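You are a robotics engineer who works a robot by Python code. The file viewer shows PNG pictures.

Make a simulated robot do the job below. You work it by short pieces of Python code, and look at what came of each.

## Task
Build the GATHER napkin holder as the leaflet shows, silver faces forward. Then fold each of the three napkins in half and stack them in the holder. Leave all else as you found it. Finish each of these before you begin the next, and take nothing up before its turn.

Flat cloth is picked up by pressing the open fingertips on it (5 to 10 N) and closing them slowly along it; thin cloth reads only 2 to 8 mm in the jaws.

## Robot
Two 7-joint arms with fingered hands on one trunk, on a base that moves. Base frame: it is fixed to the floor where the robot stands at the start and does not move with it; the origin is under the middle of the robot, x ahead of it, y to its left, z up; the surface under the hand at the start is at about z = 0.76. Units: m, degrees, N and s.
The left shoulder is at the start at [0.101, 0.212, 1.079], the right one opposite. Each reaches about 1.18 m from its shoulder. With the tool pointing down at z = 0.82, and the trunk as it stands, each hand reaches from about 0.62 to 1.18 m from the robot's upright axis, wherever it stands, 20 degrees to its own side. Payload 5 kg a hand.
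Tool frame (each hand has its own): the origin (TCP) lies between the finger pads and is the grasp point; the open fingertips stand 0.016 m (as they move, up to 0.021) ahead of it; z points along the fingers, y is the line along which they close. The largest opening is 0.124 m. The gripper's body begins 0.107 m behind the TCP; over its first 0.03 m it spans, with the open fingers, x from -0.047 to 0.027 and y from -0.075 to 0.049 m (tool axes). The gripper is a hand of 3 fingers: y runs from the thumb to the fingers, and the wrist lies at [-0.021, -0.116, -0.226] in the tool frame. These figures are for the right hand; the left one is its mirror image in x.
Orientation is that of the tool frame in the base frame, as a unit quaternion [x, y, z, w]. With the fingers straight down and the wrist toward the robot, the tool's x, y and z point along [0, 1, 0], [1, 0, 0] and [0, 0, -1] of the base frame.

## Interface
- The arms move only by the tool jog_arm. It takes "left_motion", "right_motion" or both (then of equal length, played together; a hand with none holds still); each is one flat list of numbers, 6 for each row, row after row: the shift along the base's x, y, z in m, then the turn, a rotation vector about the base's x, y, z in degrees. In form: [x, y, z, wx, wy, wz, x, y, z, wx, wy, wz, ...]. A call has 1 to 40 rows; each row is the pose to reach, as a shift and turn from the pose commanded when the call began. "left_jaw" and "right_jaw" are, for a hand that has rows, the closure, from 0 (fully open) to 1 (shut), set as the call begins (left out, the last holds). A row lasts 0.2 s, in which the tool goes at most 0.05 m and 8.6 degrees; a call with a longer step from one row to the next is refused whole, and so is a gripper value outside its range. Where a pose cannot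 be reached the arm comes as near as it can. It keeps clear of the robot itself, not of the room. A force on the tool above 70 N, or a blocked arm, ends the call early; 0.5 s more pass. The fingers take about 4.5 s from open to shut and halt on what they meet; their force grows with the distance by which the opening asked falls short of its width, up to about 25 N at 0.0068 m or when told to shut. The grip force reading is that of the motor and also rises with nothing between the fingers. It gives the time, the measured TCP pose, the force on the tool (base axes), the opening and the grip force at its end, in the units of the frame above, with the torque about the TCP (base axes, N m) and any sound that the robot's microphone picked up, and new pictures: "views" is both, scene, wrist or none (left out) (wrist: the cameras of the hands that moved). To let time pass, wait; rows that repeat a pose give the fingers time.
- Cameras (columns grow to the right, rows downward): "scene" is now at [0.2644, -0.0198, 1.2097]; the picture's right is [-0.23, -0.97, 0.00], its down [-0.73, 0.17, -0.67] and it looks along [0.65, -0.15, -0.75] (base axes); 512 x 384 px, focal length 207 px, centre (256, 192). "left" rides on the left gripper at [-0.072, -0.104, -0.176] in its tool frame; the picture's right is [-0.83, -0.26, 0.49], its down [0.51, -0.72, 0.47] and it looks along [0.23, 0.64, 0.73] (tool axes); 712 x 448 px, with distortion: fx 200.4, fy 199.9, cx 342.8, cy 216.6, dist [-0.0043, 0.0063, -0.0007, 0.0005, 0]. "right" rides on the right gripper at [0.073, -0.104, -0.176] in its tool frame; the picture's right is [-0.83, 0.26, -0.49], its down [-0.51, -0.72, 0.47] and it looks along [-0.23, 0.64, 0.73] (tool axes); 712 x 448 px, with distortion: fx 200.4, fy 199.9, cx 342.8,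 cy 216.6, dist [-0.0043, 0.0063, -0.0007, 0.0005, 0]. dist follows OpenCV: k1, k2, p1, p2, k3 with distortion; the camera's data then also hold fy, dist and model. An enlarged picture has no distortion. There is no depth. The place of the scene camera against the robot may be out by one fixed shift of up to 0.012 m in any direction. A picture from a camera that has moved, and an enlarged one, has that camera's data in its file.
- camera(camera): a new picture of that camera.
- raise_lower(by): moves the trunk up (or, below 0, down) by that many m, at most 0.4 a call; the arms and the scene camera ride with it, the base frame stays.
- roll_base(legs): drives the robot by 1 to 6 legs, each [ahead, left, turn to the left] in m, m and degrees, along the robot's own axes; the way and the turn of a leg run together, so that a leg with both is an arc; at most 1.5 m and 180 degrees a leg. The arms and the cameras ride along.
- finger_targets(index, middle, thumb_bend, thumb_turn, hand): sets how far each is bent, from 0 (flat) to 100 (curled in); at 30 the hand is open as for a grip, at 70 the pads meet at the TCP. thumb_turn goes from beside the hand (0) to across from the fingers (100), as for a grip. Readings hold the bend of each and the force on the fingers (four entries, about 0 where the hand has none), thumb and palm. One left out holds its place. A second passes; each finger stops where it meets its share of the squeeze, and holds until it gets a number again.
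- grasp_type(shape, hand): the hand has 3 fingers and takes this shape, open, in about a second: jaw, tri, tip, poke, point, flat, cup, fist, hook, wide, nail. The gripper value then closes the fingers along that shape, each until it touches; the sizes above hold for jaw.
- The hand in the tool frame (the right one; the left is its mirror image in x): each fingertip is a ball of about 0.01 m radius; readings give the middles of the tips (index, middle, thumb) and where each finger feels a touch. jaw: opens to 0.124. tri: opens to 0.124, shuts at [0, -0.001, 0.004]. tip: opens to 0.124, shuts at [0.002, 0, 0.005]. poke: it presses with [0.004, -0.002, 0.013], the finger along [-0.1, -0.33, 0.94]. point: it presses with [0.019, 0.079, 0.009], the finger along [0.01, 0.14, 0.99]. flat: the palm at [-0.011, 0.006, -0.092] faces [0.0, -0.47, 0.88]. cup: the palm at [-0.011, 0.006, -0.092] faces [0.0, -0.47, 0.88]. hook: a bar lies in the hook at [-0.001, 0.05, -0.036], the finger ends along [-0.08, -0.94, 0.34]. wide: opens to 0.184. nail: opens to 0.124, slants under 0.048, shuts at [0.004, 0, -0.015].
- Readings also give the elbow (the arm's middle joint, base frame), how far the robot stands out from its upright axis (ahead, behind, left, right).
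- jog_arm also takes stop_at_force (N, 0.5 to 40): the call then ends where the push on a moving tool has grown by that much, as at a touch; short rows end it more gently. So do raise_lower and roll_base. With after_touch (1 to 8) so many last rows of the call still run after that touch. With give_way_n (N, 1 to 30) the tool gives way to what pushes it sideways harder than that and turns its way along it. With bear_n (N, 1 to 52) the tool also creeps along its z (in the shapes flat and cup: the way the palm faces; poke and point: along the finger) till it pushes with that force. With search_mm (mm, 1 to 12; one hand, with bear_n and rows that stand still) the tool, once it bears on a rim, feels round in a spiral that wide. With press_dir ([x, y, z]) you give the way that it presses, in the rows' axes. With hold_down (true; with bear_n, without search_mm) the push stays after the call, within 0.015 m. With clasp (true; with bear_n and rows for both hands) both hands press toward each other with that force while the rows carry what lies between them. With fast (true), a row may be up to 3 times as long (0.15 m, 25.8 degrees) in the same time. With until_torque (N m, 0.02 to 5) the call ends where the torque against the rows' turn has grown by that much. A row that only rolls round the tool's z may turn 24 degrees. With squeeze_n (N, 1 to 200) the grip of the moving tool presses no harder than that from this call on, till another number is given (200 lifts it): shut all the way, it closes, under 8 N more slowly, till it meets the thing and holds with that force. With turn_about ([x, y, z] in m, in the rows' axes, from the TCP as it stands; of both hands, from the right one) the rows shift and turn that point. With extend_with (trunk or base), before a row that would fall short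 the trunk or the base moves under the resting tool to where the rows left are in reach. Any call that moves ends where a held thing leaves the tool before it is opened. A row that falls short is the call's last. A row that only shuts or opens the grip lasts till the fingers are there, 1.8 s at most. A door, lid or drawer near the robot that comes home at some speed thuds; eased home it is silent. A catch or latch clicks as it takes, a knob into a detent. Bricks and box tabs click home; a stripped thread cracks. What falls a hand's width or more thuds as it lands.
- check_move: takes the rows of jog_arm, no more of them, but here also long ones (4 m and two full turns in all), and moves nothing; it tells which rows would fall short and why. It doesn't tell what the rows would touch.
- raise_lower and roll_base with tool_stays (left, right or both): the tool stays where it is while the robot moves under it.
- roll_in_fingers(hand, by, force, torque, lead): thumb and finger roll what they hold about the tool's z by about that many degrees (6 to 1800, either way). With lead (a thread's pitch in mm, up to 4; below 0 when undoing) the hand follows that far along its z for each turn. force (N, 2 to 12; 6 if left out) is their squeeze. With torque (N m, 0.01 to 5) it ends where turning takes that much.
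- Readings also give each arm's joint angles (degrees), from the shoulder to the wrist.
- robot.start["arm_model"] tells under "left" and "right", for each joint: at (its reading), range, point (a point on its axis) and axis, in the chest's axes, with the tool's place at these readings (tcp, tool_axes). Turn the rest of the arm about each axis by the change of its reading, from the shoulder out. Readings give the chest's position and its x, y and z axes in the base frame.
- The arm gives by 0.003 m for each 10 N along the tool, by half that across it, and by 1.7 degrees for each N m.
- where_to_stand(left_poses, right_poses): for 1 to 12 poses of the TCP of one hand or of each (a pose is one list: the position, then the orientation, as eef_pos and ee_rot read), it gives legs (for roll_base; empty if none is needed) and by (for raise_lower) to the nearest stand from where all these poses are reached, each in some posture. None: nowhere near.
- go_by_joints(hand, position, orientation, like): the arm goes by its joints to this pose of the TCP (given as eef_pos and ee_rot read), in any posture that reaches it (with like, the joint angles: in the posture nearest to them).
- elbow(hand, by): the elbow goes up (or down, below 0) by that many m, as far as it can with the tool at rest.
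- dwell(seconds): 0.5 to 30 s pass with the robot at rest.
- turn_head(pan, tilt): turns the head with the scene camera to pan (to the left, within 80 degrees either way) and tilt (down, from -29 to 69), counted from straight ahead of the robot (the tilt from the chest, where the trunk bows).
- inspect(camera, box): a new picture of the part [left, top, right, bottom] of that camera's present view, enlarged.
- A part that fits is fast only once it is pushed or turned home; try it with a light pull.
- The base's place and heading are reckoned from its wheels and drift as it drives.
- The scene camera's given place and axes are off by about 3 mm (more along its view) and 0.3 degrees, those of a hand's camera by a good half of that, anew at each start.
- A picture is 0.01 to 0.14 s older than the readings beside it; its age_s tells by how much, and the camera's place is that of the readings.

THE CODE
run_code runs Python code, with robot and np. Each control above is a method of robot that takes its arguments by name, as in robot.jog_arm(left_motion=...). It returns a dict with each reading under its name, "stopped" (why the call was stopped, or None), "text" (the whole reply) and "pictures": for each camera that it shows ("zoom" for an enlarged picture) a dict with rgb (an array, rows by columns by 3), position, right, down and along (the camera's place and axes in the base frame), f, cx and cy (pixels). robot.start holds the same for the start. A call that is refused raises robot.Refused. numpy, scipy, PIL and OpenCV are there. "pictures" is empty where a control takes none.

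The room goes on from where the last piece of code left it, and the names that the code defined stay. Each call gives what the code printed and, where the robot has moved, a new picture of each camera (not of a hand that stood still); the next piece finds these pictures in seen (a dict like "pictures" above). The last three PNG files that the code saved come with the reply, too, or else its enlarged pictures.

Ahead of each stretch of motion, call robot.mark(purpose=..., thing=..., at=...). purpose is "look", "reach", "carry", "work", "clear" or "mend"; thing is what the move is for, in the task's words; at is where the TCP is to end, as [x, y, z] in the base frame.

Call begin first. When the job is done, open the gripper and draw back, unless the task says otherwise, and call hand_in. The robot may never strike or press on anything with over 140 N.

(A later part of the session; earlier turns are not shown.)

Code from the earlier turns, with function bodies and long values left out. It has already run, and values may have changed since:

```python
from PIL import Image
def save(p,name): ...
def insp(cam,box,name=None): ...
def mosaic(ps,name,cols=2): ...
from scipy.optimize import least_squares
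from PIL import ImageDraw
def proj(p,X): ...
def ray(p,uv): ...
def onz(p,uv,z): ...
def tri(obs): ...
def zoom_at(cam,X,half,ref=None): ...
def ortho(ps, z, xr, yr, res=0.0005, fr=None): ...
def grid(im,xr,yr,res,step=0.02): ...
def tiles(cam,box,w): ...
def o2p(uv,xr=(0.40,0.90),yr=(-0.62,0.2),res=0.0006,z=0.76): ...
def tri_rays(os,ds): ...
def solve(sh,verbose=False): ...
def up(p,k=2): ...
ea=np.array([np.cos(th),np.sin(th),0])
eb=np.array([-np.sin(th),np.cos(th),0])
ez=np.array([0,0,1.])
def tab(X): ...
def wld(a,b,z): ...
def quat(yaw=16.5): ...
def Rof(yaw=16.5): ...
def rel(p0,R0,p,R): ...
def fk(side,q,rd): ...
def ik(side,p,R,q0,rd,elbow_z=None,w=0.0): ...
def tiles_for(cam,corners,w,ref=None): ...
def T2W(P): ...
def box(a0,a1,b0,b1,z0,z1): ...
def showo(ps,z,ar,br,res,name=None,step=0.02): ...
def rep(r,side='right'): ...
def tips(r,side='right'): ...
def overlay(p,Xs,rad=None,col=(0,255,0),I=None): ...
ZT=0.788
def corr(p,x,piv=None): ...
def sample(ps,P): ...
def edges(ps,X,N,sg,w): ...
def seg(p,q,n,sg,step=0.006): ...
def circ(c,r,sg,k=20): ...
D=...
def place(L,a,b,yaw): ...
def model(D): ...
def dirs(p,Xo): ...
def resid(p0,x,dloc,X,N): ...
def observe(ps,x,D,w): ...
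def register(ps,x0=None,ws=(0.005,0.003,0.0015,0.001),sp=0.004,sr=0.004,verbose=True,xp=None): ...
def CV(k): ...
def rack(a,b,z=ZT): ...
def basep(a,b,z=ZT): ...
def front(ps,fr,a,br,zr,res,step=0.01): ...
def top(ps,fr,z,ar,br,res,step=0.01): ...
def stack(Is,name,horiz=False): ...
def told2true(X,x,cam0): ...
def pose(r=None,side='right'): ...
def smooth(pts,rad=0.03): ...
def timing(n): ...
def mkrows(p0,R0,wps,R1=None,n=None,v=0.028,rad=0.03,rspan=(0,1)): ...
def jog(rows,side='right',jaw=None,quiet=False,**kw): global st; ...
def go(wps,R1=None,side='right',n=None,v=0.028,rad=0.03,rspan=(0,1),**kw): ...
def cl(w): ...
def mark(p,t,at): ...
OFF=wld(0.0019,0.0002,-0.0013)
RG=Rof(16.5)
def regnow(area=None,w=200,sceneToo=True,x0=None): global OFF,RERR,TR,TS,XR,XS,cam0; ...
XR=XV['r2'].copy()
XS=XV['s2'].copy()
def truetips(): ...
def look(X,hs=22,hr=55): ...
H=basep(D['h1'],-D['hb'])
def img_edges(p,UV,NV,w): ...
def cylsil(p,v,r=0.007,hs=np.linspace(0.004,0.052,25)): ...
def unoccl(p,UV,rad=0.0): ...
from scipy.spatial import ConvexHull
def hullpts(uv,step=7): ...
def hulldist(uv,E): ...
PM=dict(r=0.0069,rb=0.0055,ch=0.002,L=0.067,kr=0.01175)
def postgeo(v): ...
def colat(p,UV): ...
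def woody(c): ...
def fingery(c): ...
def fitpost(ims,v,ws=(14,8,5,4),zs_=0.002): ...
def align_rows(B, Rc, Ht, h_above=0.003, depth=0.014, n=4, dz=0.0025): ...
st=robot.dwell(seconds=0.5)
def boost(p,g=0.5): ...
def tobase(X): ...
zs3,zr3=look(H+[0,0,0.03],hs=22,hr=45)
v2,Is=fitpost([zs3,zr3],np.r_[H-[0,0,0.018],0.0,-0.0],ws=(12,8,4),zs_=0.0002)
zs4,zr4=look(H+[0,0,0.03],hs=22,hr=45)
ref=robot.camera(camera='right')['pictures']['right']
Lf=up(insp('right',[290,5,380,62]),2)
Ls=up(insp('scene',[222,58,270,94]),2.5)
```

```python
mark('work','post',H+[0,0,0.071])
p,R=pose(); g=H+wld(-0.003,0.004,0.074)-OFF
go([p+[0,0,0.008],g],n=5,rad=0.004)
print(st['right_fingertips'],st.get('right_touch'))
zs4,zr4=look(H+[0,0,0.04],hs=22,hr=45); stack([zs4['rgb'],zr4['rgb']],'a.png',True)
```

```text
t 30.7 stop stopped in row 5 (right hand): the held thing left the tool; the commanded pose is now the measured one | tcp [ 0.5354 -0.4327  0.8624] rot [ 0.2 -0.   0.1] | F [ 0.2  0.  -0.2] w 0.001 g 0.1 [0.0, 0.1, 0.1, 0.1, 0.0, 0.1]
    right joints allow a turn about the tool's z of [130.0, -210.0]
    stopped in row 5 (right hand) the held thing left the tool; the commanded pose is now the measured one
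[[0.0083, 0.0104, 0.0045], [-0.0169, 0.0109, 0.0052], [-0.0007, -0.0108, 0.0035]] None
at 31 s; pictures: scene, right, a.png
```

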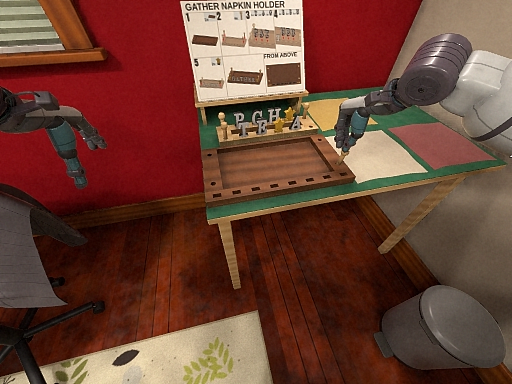

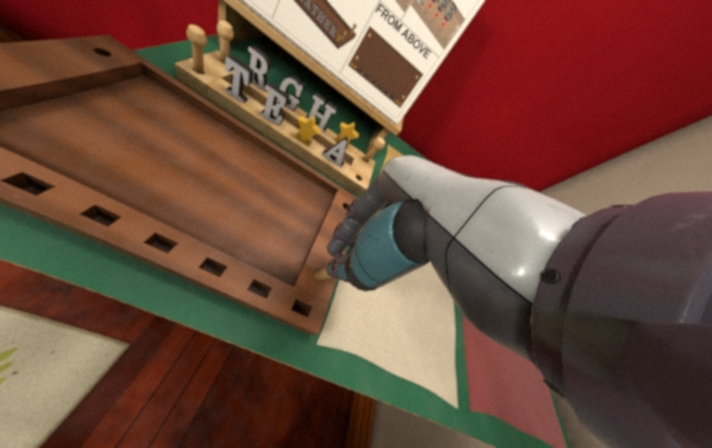

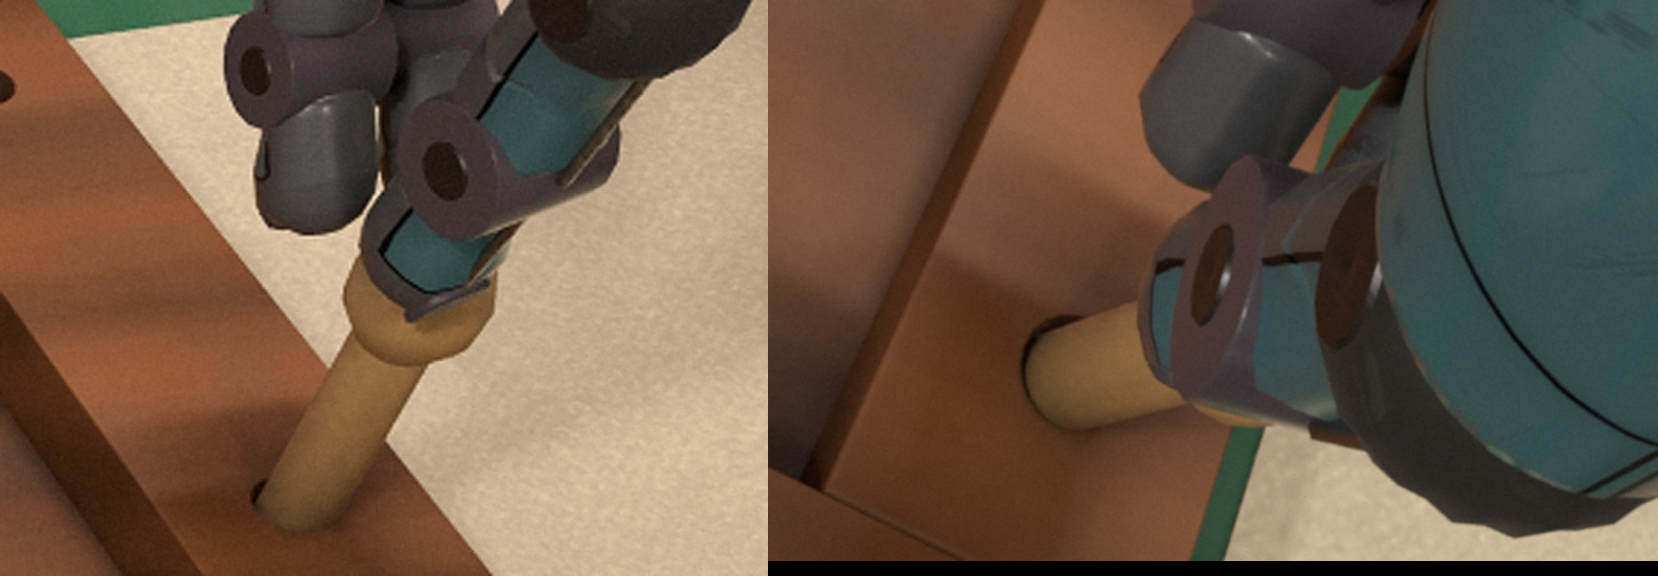

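```python
regnow(area=box(0.48,0.72,-0.47,-0.15,ZT,ZT))
zs4,zr4=look(H+[0,0,0.03],hs=22,hr=45)
def fitseat(ims,v,H,ws=(20,12,8,4)):
    # as fitpost, but the axis has to pass the hole's mouth
    v=np.array(v,float)
    for w in ws:
        ob=[]
        for p in ims:
            G=[proj(p,g) for g in postgeo(v)]; o=[]
            for i,g in enumerate(G):
                UV,NV=hullpts(g,5); E,ok=img_edges(p,UV,NV,w)
                ok&=(hulldist(G[1-i],UV)>4)&woody(colat(p,E-5*NV))&~woody(colat(p,E+5*NV))&~fingery(colat(p,E+5*NV))
                if i==0: ok&=((UV-proj(p,H))@(proj(p,H+[0,0,0.01])-proj(p,H))>0)
                o.append(E[ok])
            ob.append(o)
        def f(u):
            out=[hulldist(proj(p,g),E) for p,o in zip(ims,ob) for i,(g,E) in enumerate(zip(postgeo(u),o))]
            m=u[:3]+(ez+u[3]*ea+u[4]*eb)*(ZT-u[2])-H
            return np.concatenate(out+[np.repeat(m[:2]/0.0006,6),[(u[2]-ZT+0.018)/0.005]])
        v=least_squares(f,v,loss='soft_l1',x_scale=[.001,.001,.001,.02,.02]).x
    Is=[]
    for p,o in zip(ims,ob):
        I=Image.fromarray(np.asarray(p['rgb']).astype(np.uint8)); d=ImageDraw.Draw(I)
        for g,E in zip(postgeo(v),o):
            uv=proj(p,g); h=uv[ConvexHull(uv).vertices]; d.line([tuple(x) for x in np.r_[h,h[:1]]],fill=(0,255,255))
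            for a in E: d.ellipse([a[0]-1.5,a[1]-1.5,a[0]+1.5,a[1]+1.5],fill=(255,0,0))
        Is.append(I)
    ax=ez+v[3]*ea+v[4]*eb; ax/=np.linalg.norm(ax); K=v[:3]+PM['L']*ax
    print('bottom-hole',tab(v[:3]-H),'tilt',np.degrees(v[3:]).round(2),'knob',tab(K-H))
    return v,K,Is
v2,K,Is=fitseat([zs4,zr4],np.r_[H+wld(0.001,0.002,-0.016),-0.07,-0.12],H)
stack(Is,'a.png',True)
```

```text
n 216 med mm 0.19 shift [ 0.0029 -0.0021  0.0003] rot [0.26 0.44 0.1 ]
true tcp [ 0.5371 -0.4338  0.8616] OFF [ 0.0017 -0.0011 -0.0008]
n 381 med mm 0.09 shift [ 0.0041 -0.0018  0.0032] rot [-0.12 -0.06 -0.13]
bottom-hole [-0.0011  0.0039 -0.0212] tilt [  0.96 -11.74] knob [-0.     -0.0095  0.0444]
at 31 s; pictures: a.png
```

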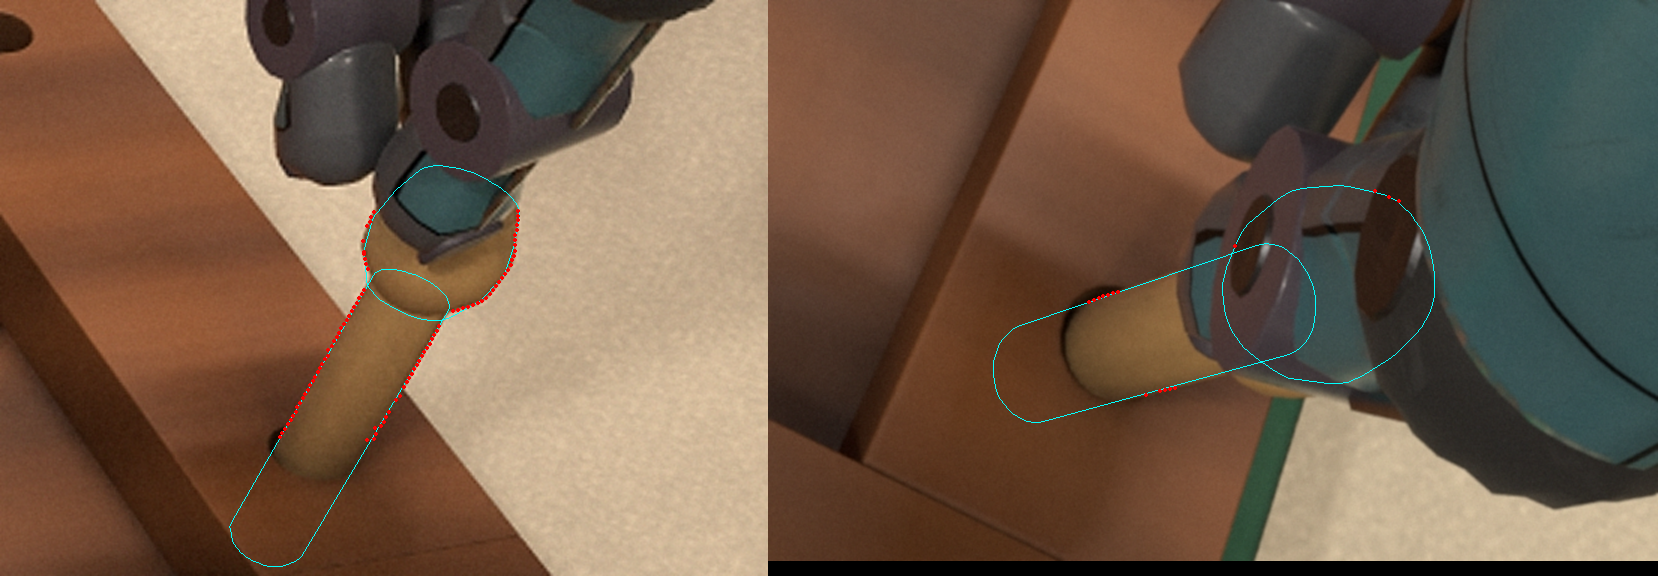

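```python
Ez=[np.array([(519,215),(516,250),(505,278),(486,299),(455,312),(363,245),(366,225),(368,268)],float),np.array([(1228-768,377),(1245-768,388),(1270-768,396),(1297-768,398)],float)]
Es=[np.array([(366,288),(325,360),(283,432),(442,320),(405,385),(375,438)],float),np.array([(1090-768,301),(1175-768,272),(1135-768,397),(1215-768,374)],float)]
def f(u):
    out=[]
    for p,a,b in zip((zs4,zr4),Es,Ez):
        G=postgeo(u); out+=[hulldist(proj(p,G[0]),a),hulldist(proj(p,G[1]),b)]
    m=u[:3]+(ez+u[3]*ea+u[4]*eb)*(ZT-u[2])-H
    return np.concatenate(out+[m[:2]/0.0006])
s=least_squares(f,np.r_[H+wld(0.001,0.002,-0.016),-0.07,-0.12],x_scale=[.001,.001,.001,.02,.02]); u=s.x
ax=ez+u[3]*ea+u[4]*eb; ax/=np.linalg.norm(ax); K=u[:3]+PM['L']*ax
print('bottom-hole',tab(u[:3]-H),'tilt',np.degrees(u[3:]).round(2),'knob',tab(K-H),s.fun.round(1))
Zl=zoom_at('left',basep(D['h1'],0.0),100); save(Zl,'a.png')
```

```text
bottom-hole [ 0.0015  0.0002 -0.0163] tilt [-6.64 -3.66] knob [-0.0062 -0.004   0.0502] [-0.7 -0.8  0.  -0.6  1.1  2.6  0.2  2.4  2.1  3.6 -1.3  1.8  3.5 -2.5
  0.7  0.7  0.6 -3.5  0.6  0.8  0.3 -2.8 -0.2 -1.4]
at 31 s; pictures: a.png
```

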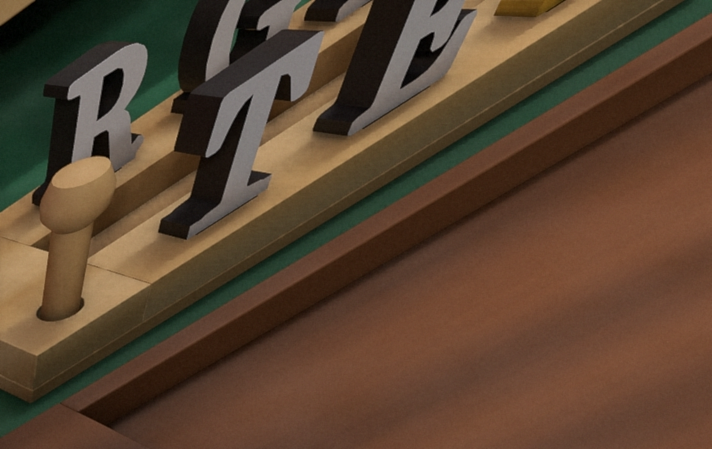

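```python
mark('mend','post',H+[0,0,0.071])
p,R=pose(); nest=wld(0.0033,-0.003,0)
g=H+wld(-0.0070,-0.0045,0.074)-nest-OFF
go([p+[0,0,0.003],g+[0,0,0.003],g],n=4,rad=0.003,quiet=True)
d=wld(0.0070,0.0045,0)
jog([np.r_[d*u,0,0,0] for u in (0,0,0,0.3,0.7,1,1)],bear_n=4,press_dir=[0,0,-1])
print(st['right_fingertips'],st.get('right_touch'),st['right_finger forces'])
regnow(area=box(0.48,0.72,-0.47,-0.15,ZT,ZT),sceneToo=False)
zs4,zr4=look(H+[0,0,0.03],hs=22,hr=45)
v2,K,Is=fitseat([zs4,zr4],np.r_[H+wld(0,0,-0.018),0,0],H); stack(Is,'a.png',True)
```

```text
t 34.0 stop None | tcp [ 0.5352 -0.4335  0.8636] rot [ 0.2 -0.   0.1] | F [-0.  -0.7  4.4] w 0.0 g 3.4 [0.0, 4.2, 0.0, 0.0, 0.0, 0.1]
    right joints allow a turn about the tool's z of [130.0, -210.0]
[[0.0092, 0.0078, 0.0049], [-0.0154, 0.006, 0.0032], [-0.0004, -0.0076, 0.0031]] [None, [-0.01, 0.0023, 0.0125], None] [0.0, 4.2, 0.0, 0.0, 0.0, 0.1]
n 217 med mm 0.19 shift [ 0.0031 -0.0021  0.0006] rot [0.24 0.4  0.09]
true tcp [ 0.5372 -0.4347  0.8632] OFF [ 0.002  -0.0012 -0.0004]
bottom-hole [ 0.0015 -0.0004 -0.0131] tilt [-4.44  4.49] knob [-0.0037  0.0048  0.0535]
at 34 s; pictures: scene, a.png
```

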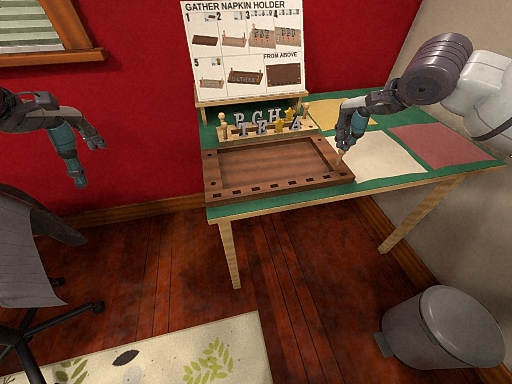

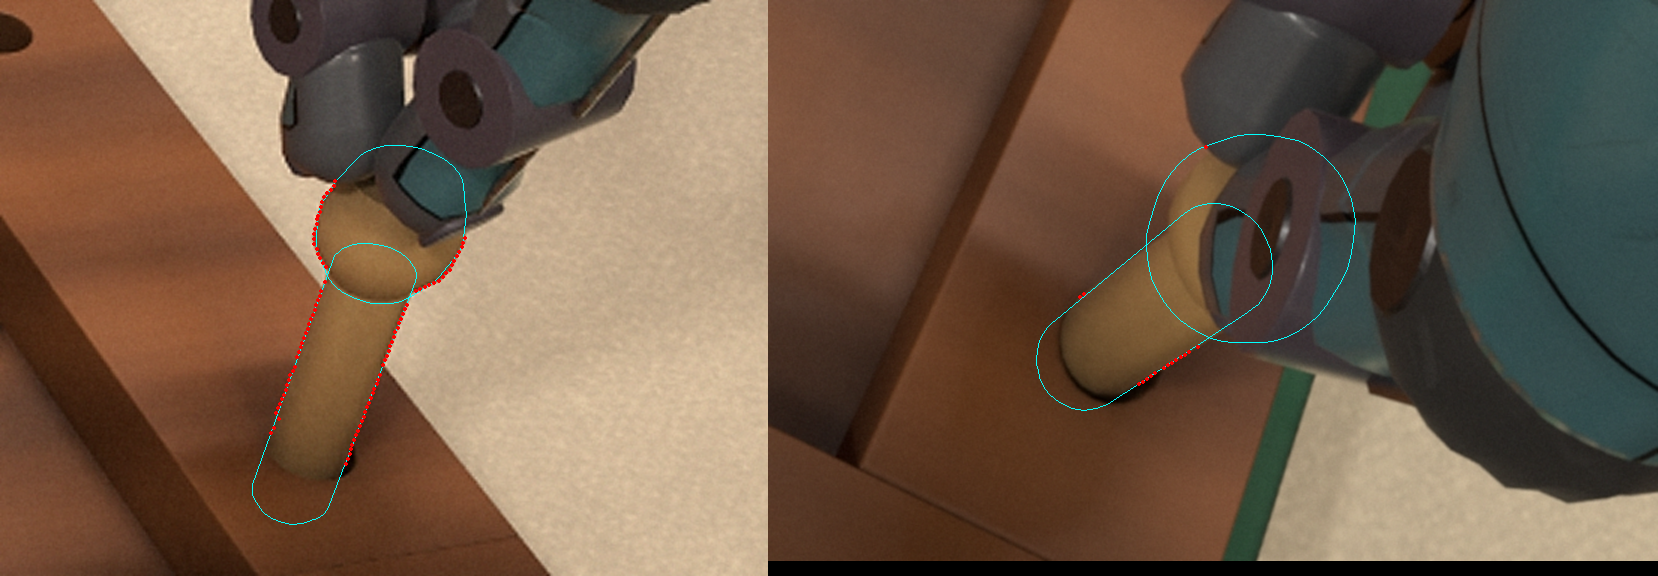

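```python
for p_,pts_ in ((zr4,[(1100,340),(1185,230),(1030,330),(1140,240),(1160,180),(1150,450),(1230,90)]),(zs4,[(330,380),(340,250),(250,400),(300,240),(450,350),(330,130)])):
    c=colat(p_,np.array(pts_,float)-([768,0] if p_ is zr4 else 0)); print(np.c_[c.round(0),(c[:,1]/c[:,0]).round(2),(c[:,2]/c[:,0]).round(2)])
def woody(c): return (c[:,1]/c[:,0]>0.64)&(c[:,1]/c[:,0]<0.86)&(c[:,2]/c[:,0]<0.56)
v2,K,Is=fitseat([zs4,zr4],np.r_[H+wld(0,0,-0.016),-0.01,0.03],H,ws=(12,8,4,4)); stack(Is,'a.png',True)
```

```text
[[107.    79.    45.     0.74   0.42]
 [144.   108.    63.     0.75   0.44]
 [ 81.    47.    24.     0.58   0.3 ]
 [ 84.    55.    40.     0.66   0.48]
 [117.    79.    57.     0.67   0.48]
 [101.    64.    41.     0.63   0.41]
 [ 72.    70.    68.     0.97   0.95]]
[[133.    96.    55.     0.72   0.41]
 [142.   103.    59.     0.73   0.42]
 [ 88.    53.    33.     0.6    0.37]
 [210.   185.   154.     0.88   0.73]
 [191.   166.   138.     0.87   0.72]
 [ 81.    77.    75.     0.96   0.93]]
bottom-hole [ 0.0016 -0.0005 -0.0123] tilt [-5.22  5.13] knob [-0.0045  0.0055  0.0542]
at 34 s; pictures: a.png
```

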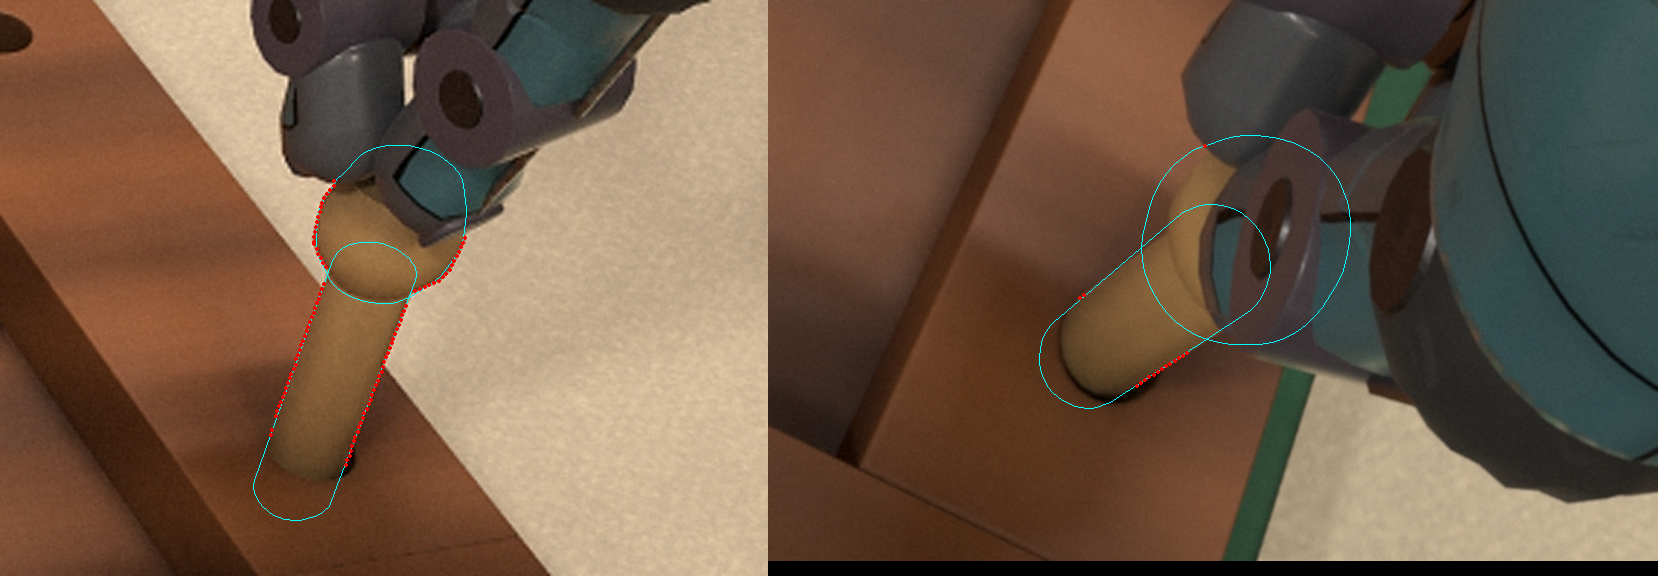

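```python
def woody(c): return ((c[:,1]-c[:,2])/c[:,0]>0.265)&(c[:,1]/c[:,0]>0.66)&(c[:,1]/c[:,0]<0.86)
v2,K,Is=fitseat([zs4,zr4],np.r_[H+wld(0,0,-0.016),-0.01,0.03],H,ws=(16,12,8,4,4)); stack(Is,'a.png',True)
```

```text
bottom-hole [ 0.      0.001  -0.0172] tilt [0.12 0.43] knob [0.0002 0.0015 0.0498]
at 34 s; pictures: a.png
```

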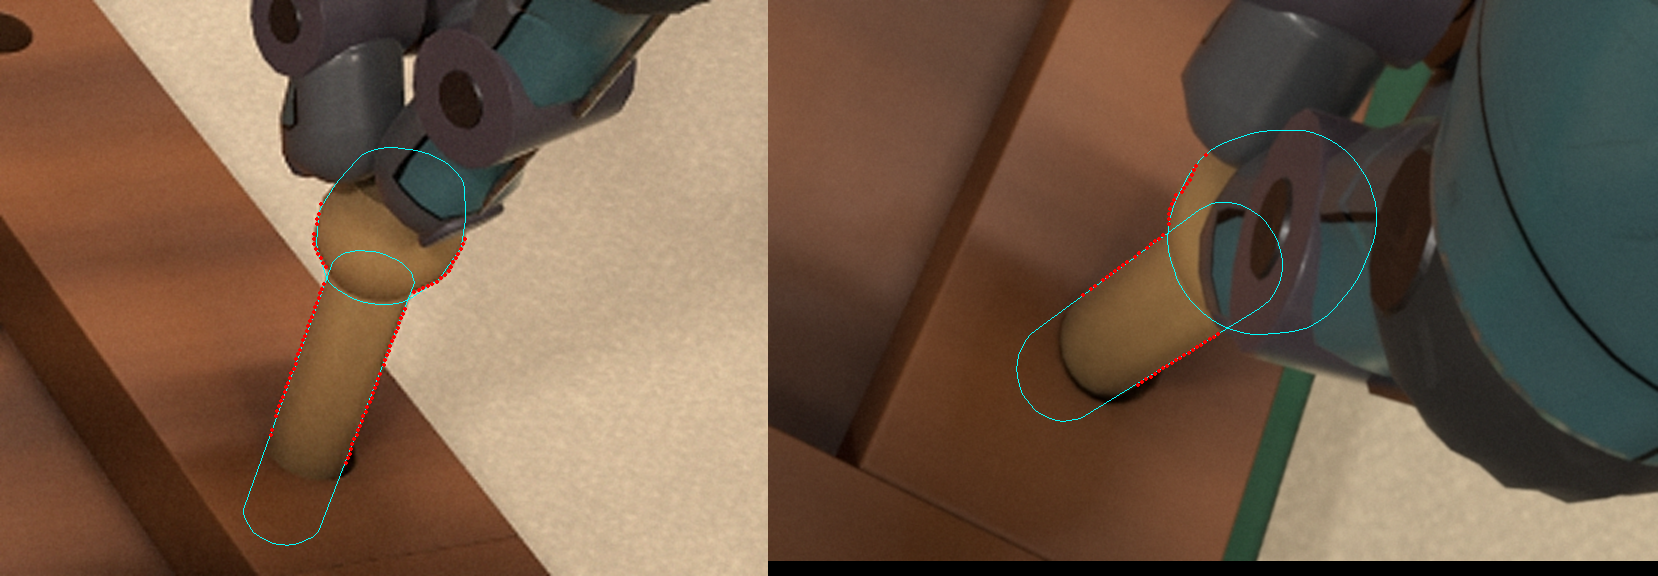

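```python
mark('work','post',pose()[0]-[0,0,0.002])
d=wld(0,-0.001,0)
jog([np.r_[d*u,0,0,0] for u in (0.5,1,1,1,1,1,1,1)],bear_n=40,press_dir=[0,0,-1])
print(st['right_fingertips'],st.get('right_touch'),st['right_finger forces'])
regnow(area=box(0.48,0.72,-0.47,-0.15,ZT,ZT),sceneToo=True)
zs4,zr4=look(H+[0,0,0.03],hs=22,hr=45)
v2,K,Is=fitseat([zs4,zr4],np.r_[H+wld(0,0,-0.018),0,0],H,ws=(16,12,8,4,4)); stack(Is,'a.png',True)
```

```text
t 36.1 stop None | tcp [ 0.5352 -0.4329  0.859 ] rot [-0.  -1.3  0.2] | F [-1.  -0.  40.2] w 0.0 g 24.8 [21.0, 20.4, 0.0, 0.0, 32.4, 0.0]
    right joints allow a turn about the tool's z of [120.0, -210.0]
[[0.0093, 0.0093, 0.0048], [-0.0146, 0.0011, -0.0001], [-0.0003, -0.0046, 0.0016]] [[0.0033, 0.009, 0.0131], [-0.0093, 0.0006, 0.0048], [-0.0028, -0.0011, 0.0072]] [21.0, 20.4, 0.0, 0.0, 32.4, 0.0]
n 212 med mm 0.19 shift [ 0.003  -0.0026  0.0001] rot [0.35 0.36 0.12]
true tcp [ 0.5372 -0.4342  0.858 ] OFF [ 0.002  -0.0013 -0.001 ]
n 383 med mm 0.1 shift [ 0.0042 -0.0019  0.0033] rot [-0.12 -0.05 -0.13]
bottom-hole [-0.      0.0007 -0.0164] tilt [-0.47  1.01] knob [-0.0006  0.0019  0.0506]
at 36 s; pictures: scene, right, a.png
```

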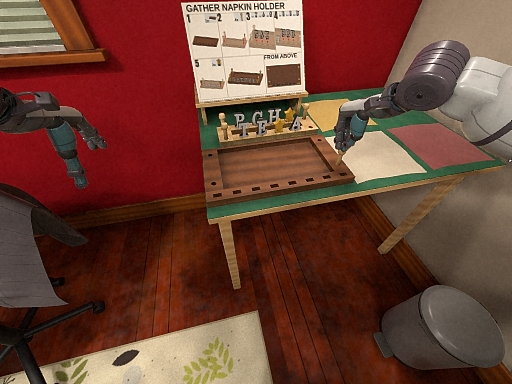

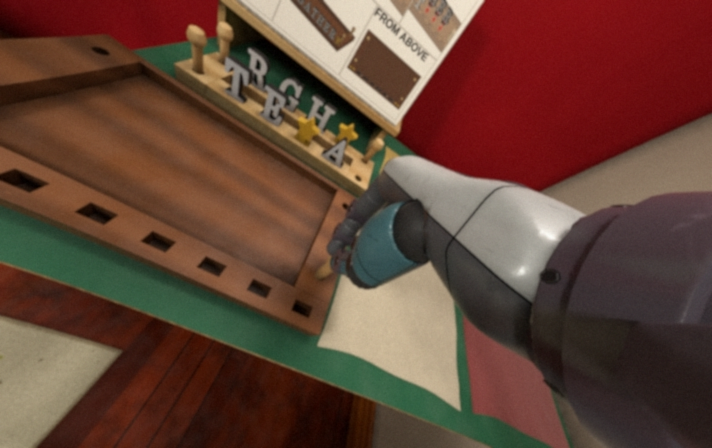

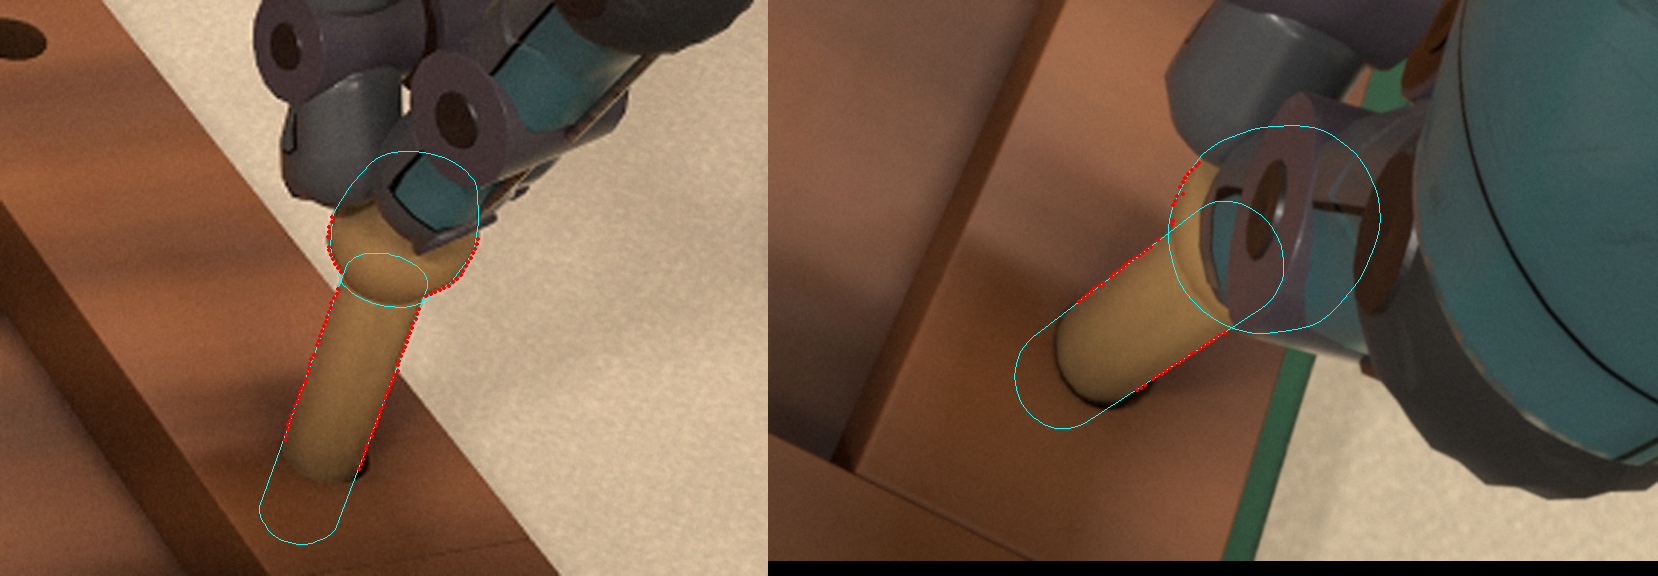

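```python
jog([[0,0,z,0,0,0] for z in (0.008,0.018,0.026,0.029)],quiet=True)
p,R=pose(); g=H+wld(0,0.001,0.0497)-RG.apply([-0.002,0.0012,0.0035])-OFF
jog(np.r_[np.zeros((4,6)),mkrows(p,R,[g],RG,n=4)],jaw=cl(0.033))
jog(np.zeros((1,6)),jaw=1.0,squeeze_n=8)
print(st['right_fingertips'],st.get('right_touch'))
z0=pose()[0][2]
jog([[0,0,z,0,0,0] for z in (0.0015,0.003,0.003,0.003)]); print('rose',pose()[0][2]-z0,st.get('right_mean force'))
regnow(area=box(0.48,0.72,-0.47,-0.15,ZT,ZT),sceneToo=False)
zs4,zr4=look(H+[0,0,0.03],hs=22,hr=45)
v2,K,Is=fitseat([zs4,zr4],np.r_[H+wld(0,0,-0.016),0,0],H,ws=(16,12,8,4,4)); stack(Is,'a.png',True)
```

```text
t 39.9 stop None | tcp [ 0.5369 -0.4334  0.842 ] rot [0.2 0.1 0.1] | F [-0.  -0.1  0. ] w 0.0352 g 0.0 [0.0, 0.0, 0.0, 0.0, 0.0, 0.1]
    right joints allow a turn about the tool's z of [120.0, -210.0]
t 41.8 stop None | tcp [ 0.537  -0.4336  0.8422] rot [ 0.2 -0.   0.1] | F [ 0.2 -0.2  0.3] w 0.016 g 6.4 [1.8, 3.6, 0.0, 0.1, 4.3, 0.0]
    right joints allow a turn about the tool's z of [120.0, -210.0]
[[0.0086, 0.0123, 0.0035], [-0.0152, 0.0149, 0.0048], [0.0001, -0.0218, 0.0027]] [[0.0025, 0.0062, 0.004], [-0.0107, 0.0082, 0.0049], [-0.0024, -0.0142, 0.0023]]
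t 42.7 stop None | tcp [ 0.5371 -0.4336  0.8455] rot [ 0.2 -0.   0.1] | F [ 0.3 -0.2  0. ] w 0.0163 g 6.6 [1.9, 4.0, 0.1, 0.1, 5.4, 0.0]
    right joints allow a turn about the tool's z of [120.0, -210.0]
rose 0.0033000000000000806 [0.2, -0.09, -0.13]
n 198 med mm 0.18 shift [ 0.0029 -0.0025  0.0002] rot [0.35 0.37 0.09]
true tcp [ 0.5389 -0.4348  0.8446] OFF [ 0.0019 -0.0012 -0.0009]
bottom-hole [ 0.0004  0.0001 -0.0124] tilt [-3.77  0.26] knob [-0.004   0.0004  0.0545]
at 43 s; pictures: scene, right, a.png
```

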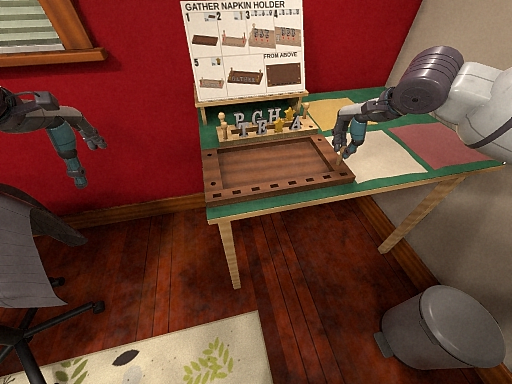

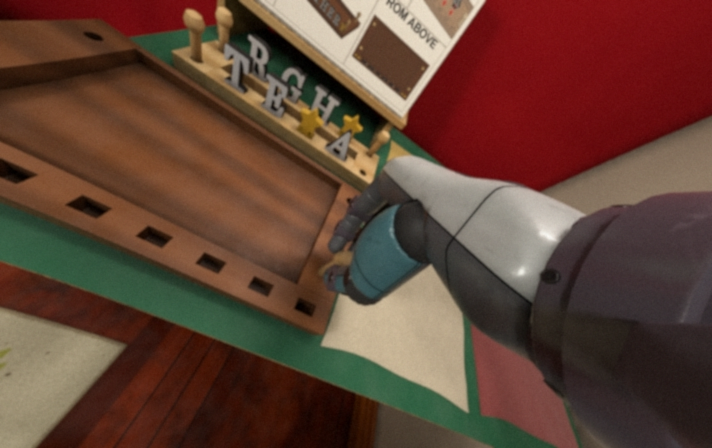

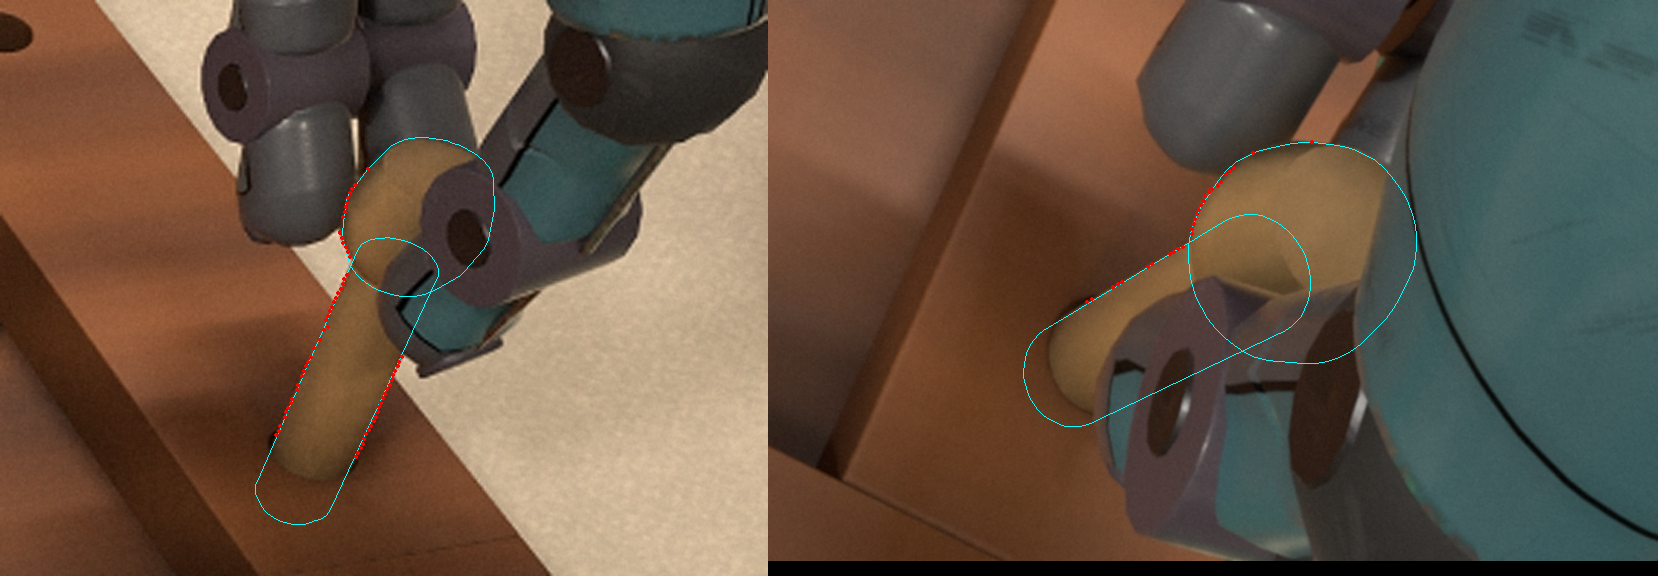

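```python
mark('carry','post',pose()[0]+wld(0.004,0,-0.004))
d=wld(0.0038,0,0)
jog([np.r_[d*u+[0,0,z],0,0,0] for u,z in ((0.5,-0.001),(1,-0.003),(1,-0.0048),(1,-0.0048))])
regnow(area=box(0.48,0.72,-0.47,-0.15,ZT,ZT),sceneToo=False)
zs4,zr4=look(H+[0,0,0.03],hs=22,hr=45)
v2,K,Is=fitseat([zs4,zr4],np.r_[H+wld(0,0,-0.018),0,0],H,ws=(16,12,8,4,4)); stack(Is,'a.png',True)
```

```text
t 43.6 stop None | tcp [ 0.5408 -0.4337  0.8413] rot [0.2 0.1 0.1] | F [-0.5 -0.   1.4] w 0.0163 g 7.0 [2.0, 4.1, 0.0, 0.0, 5.8, 0.1]
    right joints allow a turn about the tool's z of [120.0, -210.0]
n 195 med mm 0.19 shift [ 0.0029 -0.0026  0.    ] rot [0.38 0.37 0.12]
true tcp [ 0.5427 -0.4349  0.8402] OFF [ 0.0019 -0.0012 -0.0011]
bottom-hole [-0.0001  0.0012 -0.0161] tilt [ 0.05 -0.83] knob [-0.0001  0.0002  0.0509]
at 44 s; pictures: scene, right, a.png
```

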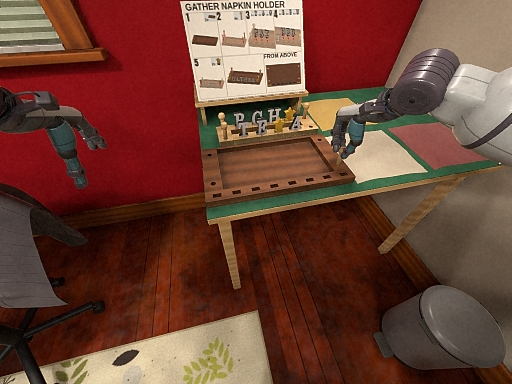

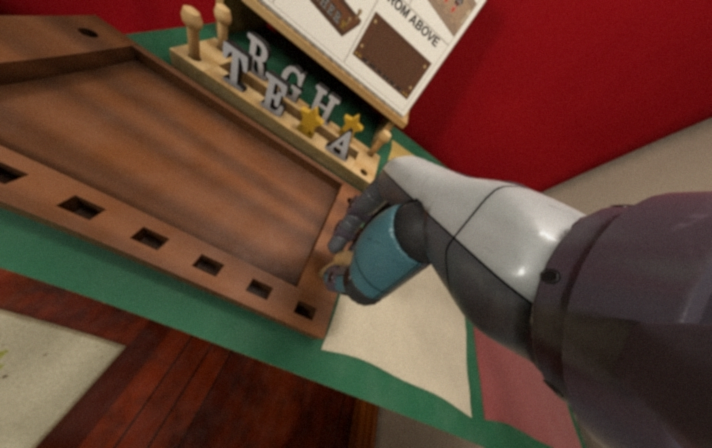

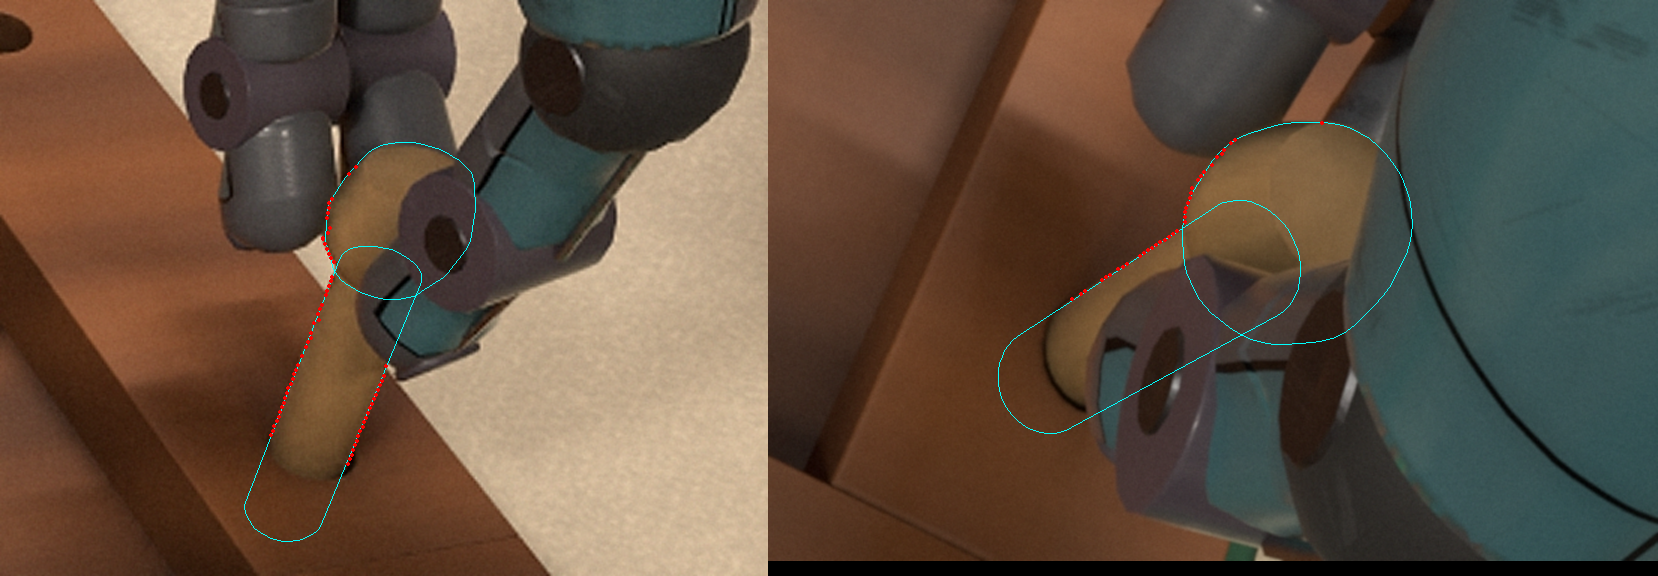

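```python
KN=np.array([-0.003,0.0008,0.0035])
g=rack(0.0335,-0.165,ZT+0.0495)-RG.apply(KN)-wld(0.0019,-0.0006,-0.0014)
p,R=pose(); mark('clear','post',p+[0,0,0.03])
jog(np.zeros((2,6)),jaw=cl(0.036),quiet=True)
mark('reach','post',g)
p,R=pose(); go([p+[0,0,0.045],g+wld(-0.04,0,0.04)],RG,rad=0.03)
regnow()
zs4=corr(up(zoom_at('scene',H+[0,0,0.03],22),1.5),XS)
hs_=corr(up(zoom_at('scene',pose()[0]+[0,0,0.03],50),2),XS)
p,R=pose(); pt=p+OFF
I=grid(ortho([hs_],0.009,(-0.03,0.13),(-0.1,0.1),0.0003,lambda P:pt+P[...,1:2]*ea+P[...,2:3]*eb+P[...,0:1]*ez),(-0.03,0.13),(-0.1,0.1),0.0003,0.02)
stack([I,zs4['rgb']],'a.png',True)
A=corr(up(zoom_at('scene',wld(0.9,-0.44,0.87),25),1.5),XS); B=corr(up(zoom_at('right',wld(0.9,-0.3,0.87),100),1.2),XR); stack([A['rgb'],B['rgb']],'b.png',True)
```

```text
t 47.9 stop None | tcp [ 0.7876 -0.4391  0.8826] rot [-0.1  0.3  0.2] | F [ 0.  -0.2  0.3] w 0.0365 g 0.2 [0.0, 0.0, 0.0, 0.0, 0.0, 0.0]
    right joints allow a turn about the tool's z of [130.0, -90.0]
n 188 med mm 0.1 shift [ 0.0024 -0.002  -0.001 ] rot [0.3  0.17 0.2 ]
true tcp [ 0.7897 -0.4398  0.8809] OFF [ 0.0021 -0.0007 -0.0017]
n 382 med mm 0.1 shift [ 0.0042 -0.0018  0.003 ] rot [-0.13 -0.06 -0.13]
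at 48 s; pictures: scene, right, a.png, b.png
```

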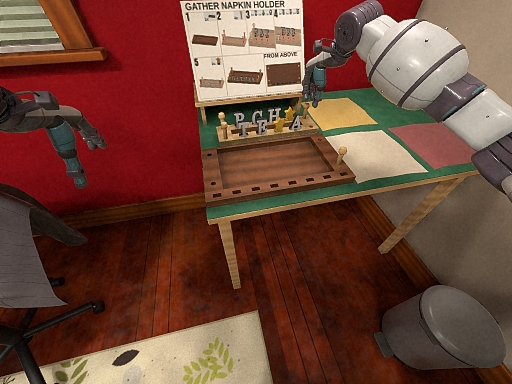

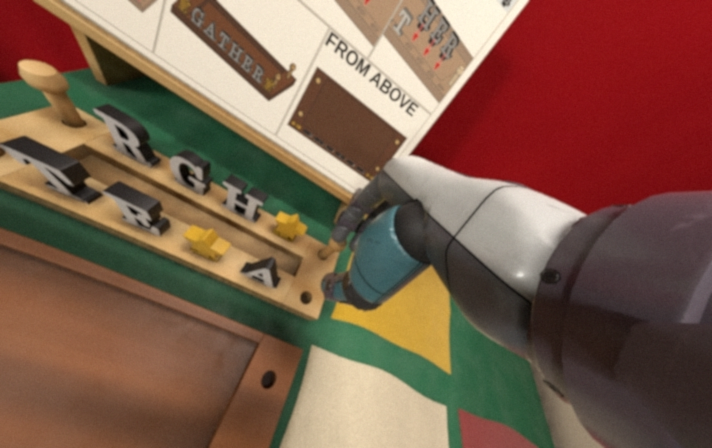

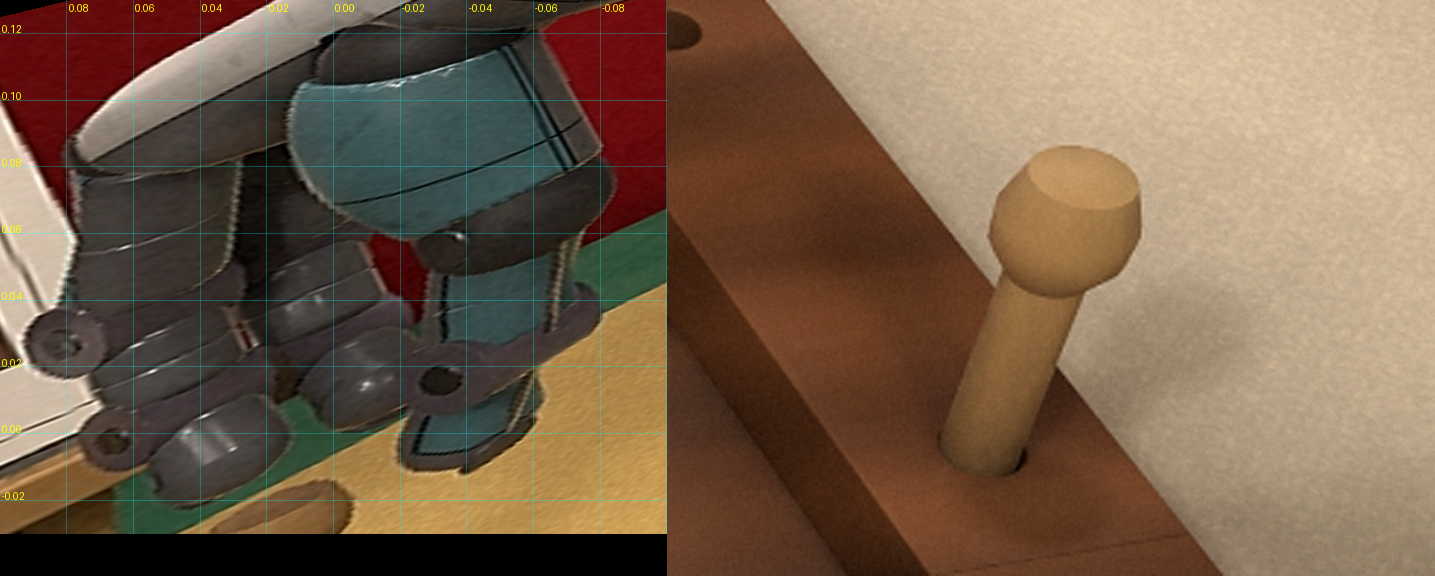

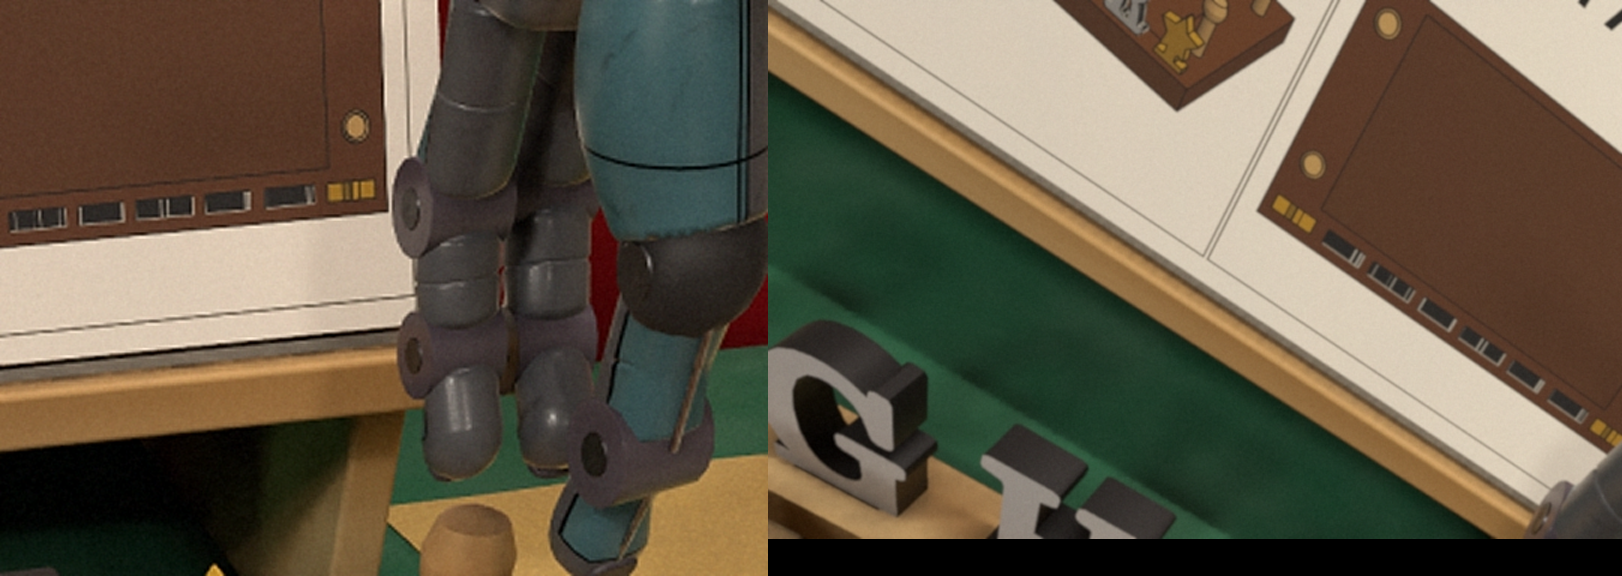

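```python
def az_line(obs):
    M=[];y=[]
    for p_,uv in obs:
        d=ray(p_,uv); o=p_['position']; n=np.array([d[2],-d@ea]); M.append(n); y.append(n@[o@ea,o[2]])
    return np.linalg.solve(M,y).round(4)
print('shelf top edge',az_line([(A,(200,372)),(B,(1150-768,278))]),'shelf bottom edge',az_line([(A,(200,430)),(B,(1150-768,310))]),'leaflet foot',az_line([(A,(200,349)),(B,(1150-768,247))]))
print(tri([(A,(356,126)),(corr(robot.camera(camera='right')['pictures']['right'],XR),(395,141))])[0]@np.c_[ea,eb,ez])
print('knuckle at grasp',tab(g+OFF)+[0.066,0,0.038])
```

```text
shelf top edge [0.8937 0.8631] shelf bottom edge [0.9004 0.845 ] leaflet foot [0.9038 0.8645]
[ 0.97474876 -0.4501819   0.90905298]
knuckle at grasp [ 0.8966 -0.4399  0.8787]
at 48 s; pictures: none, as the robot has not moved
```

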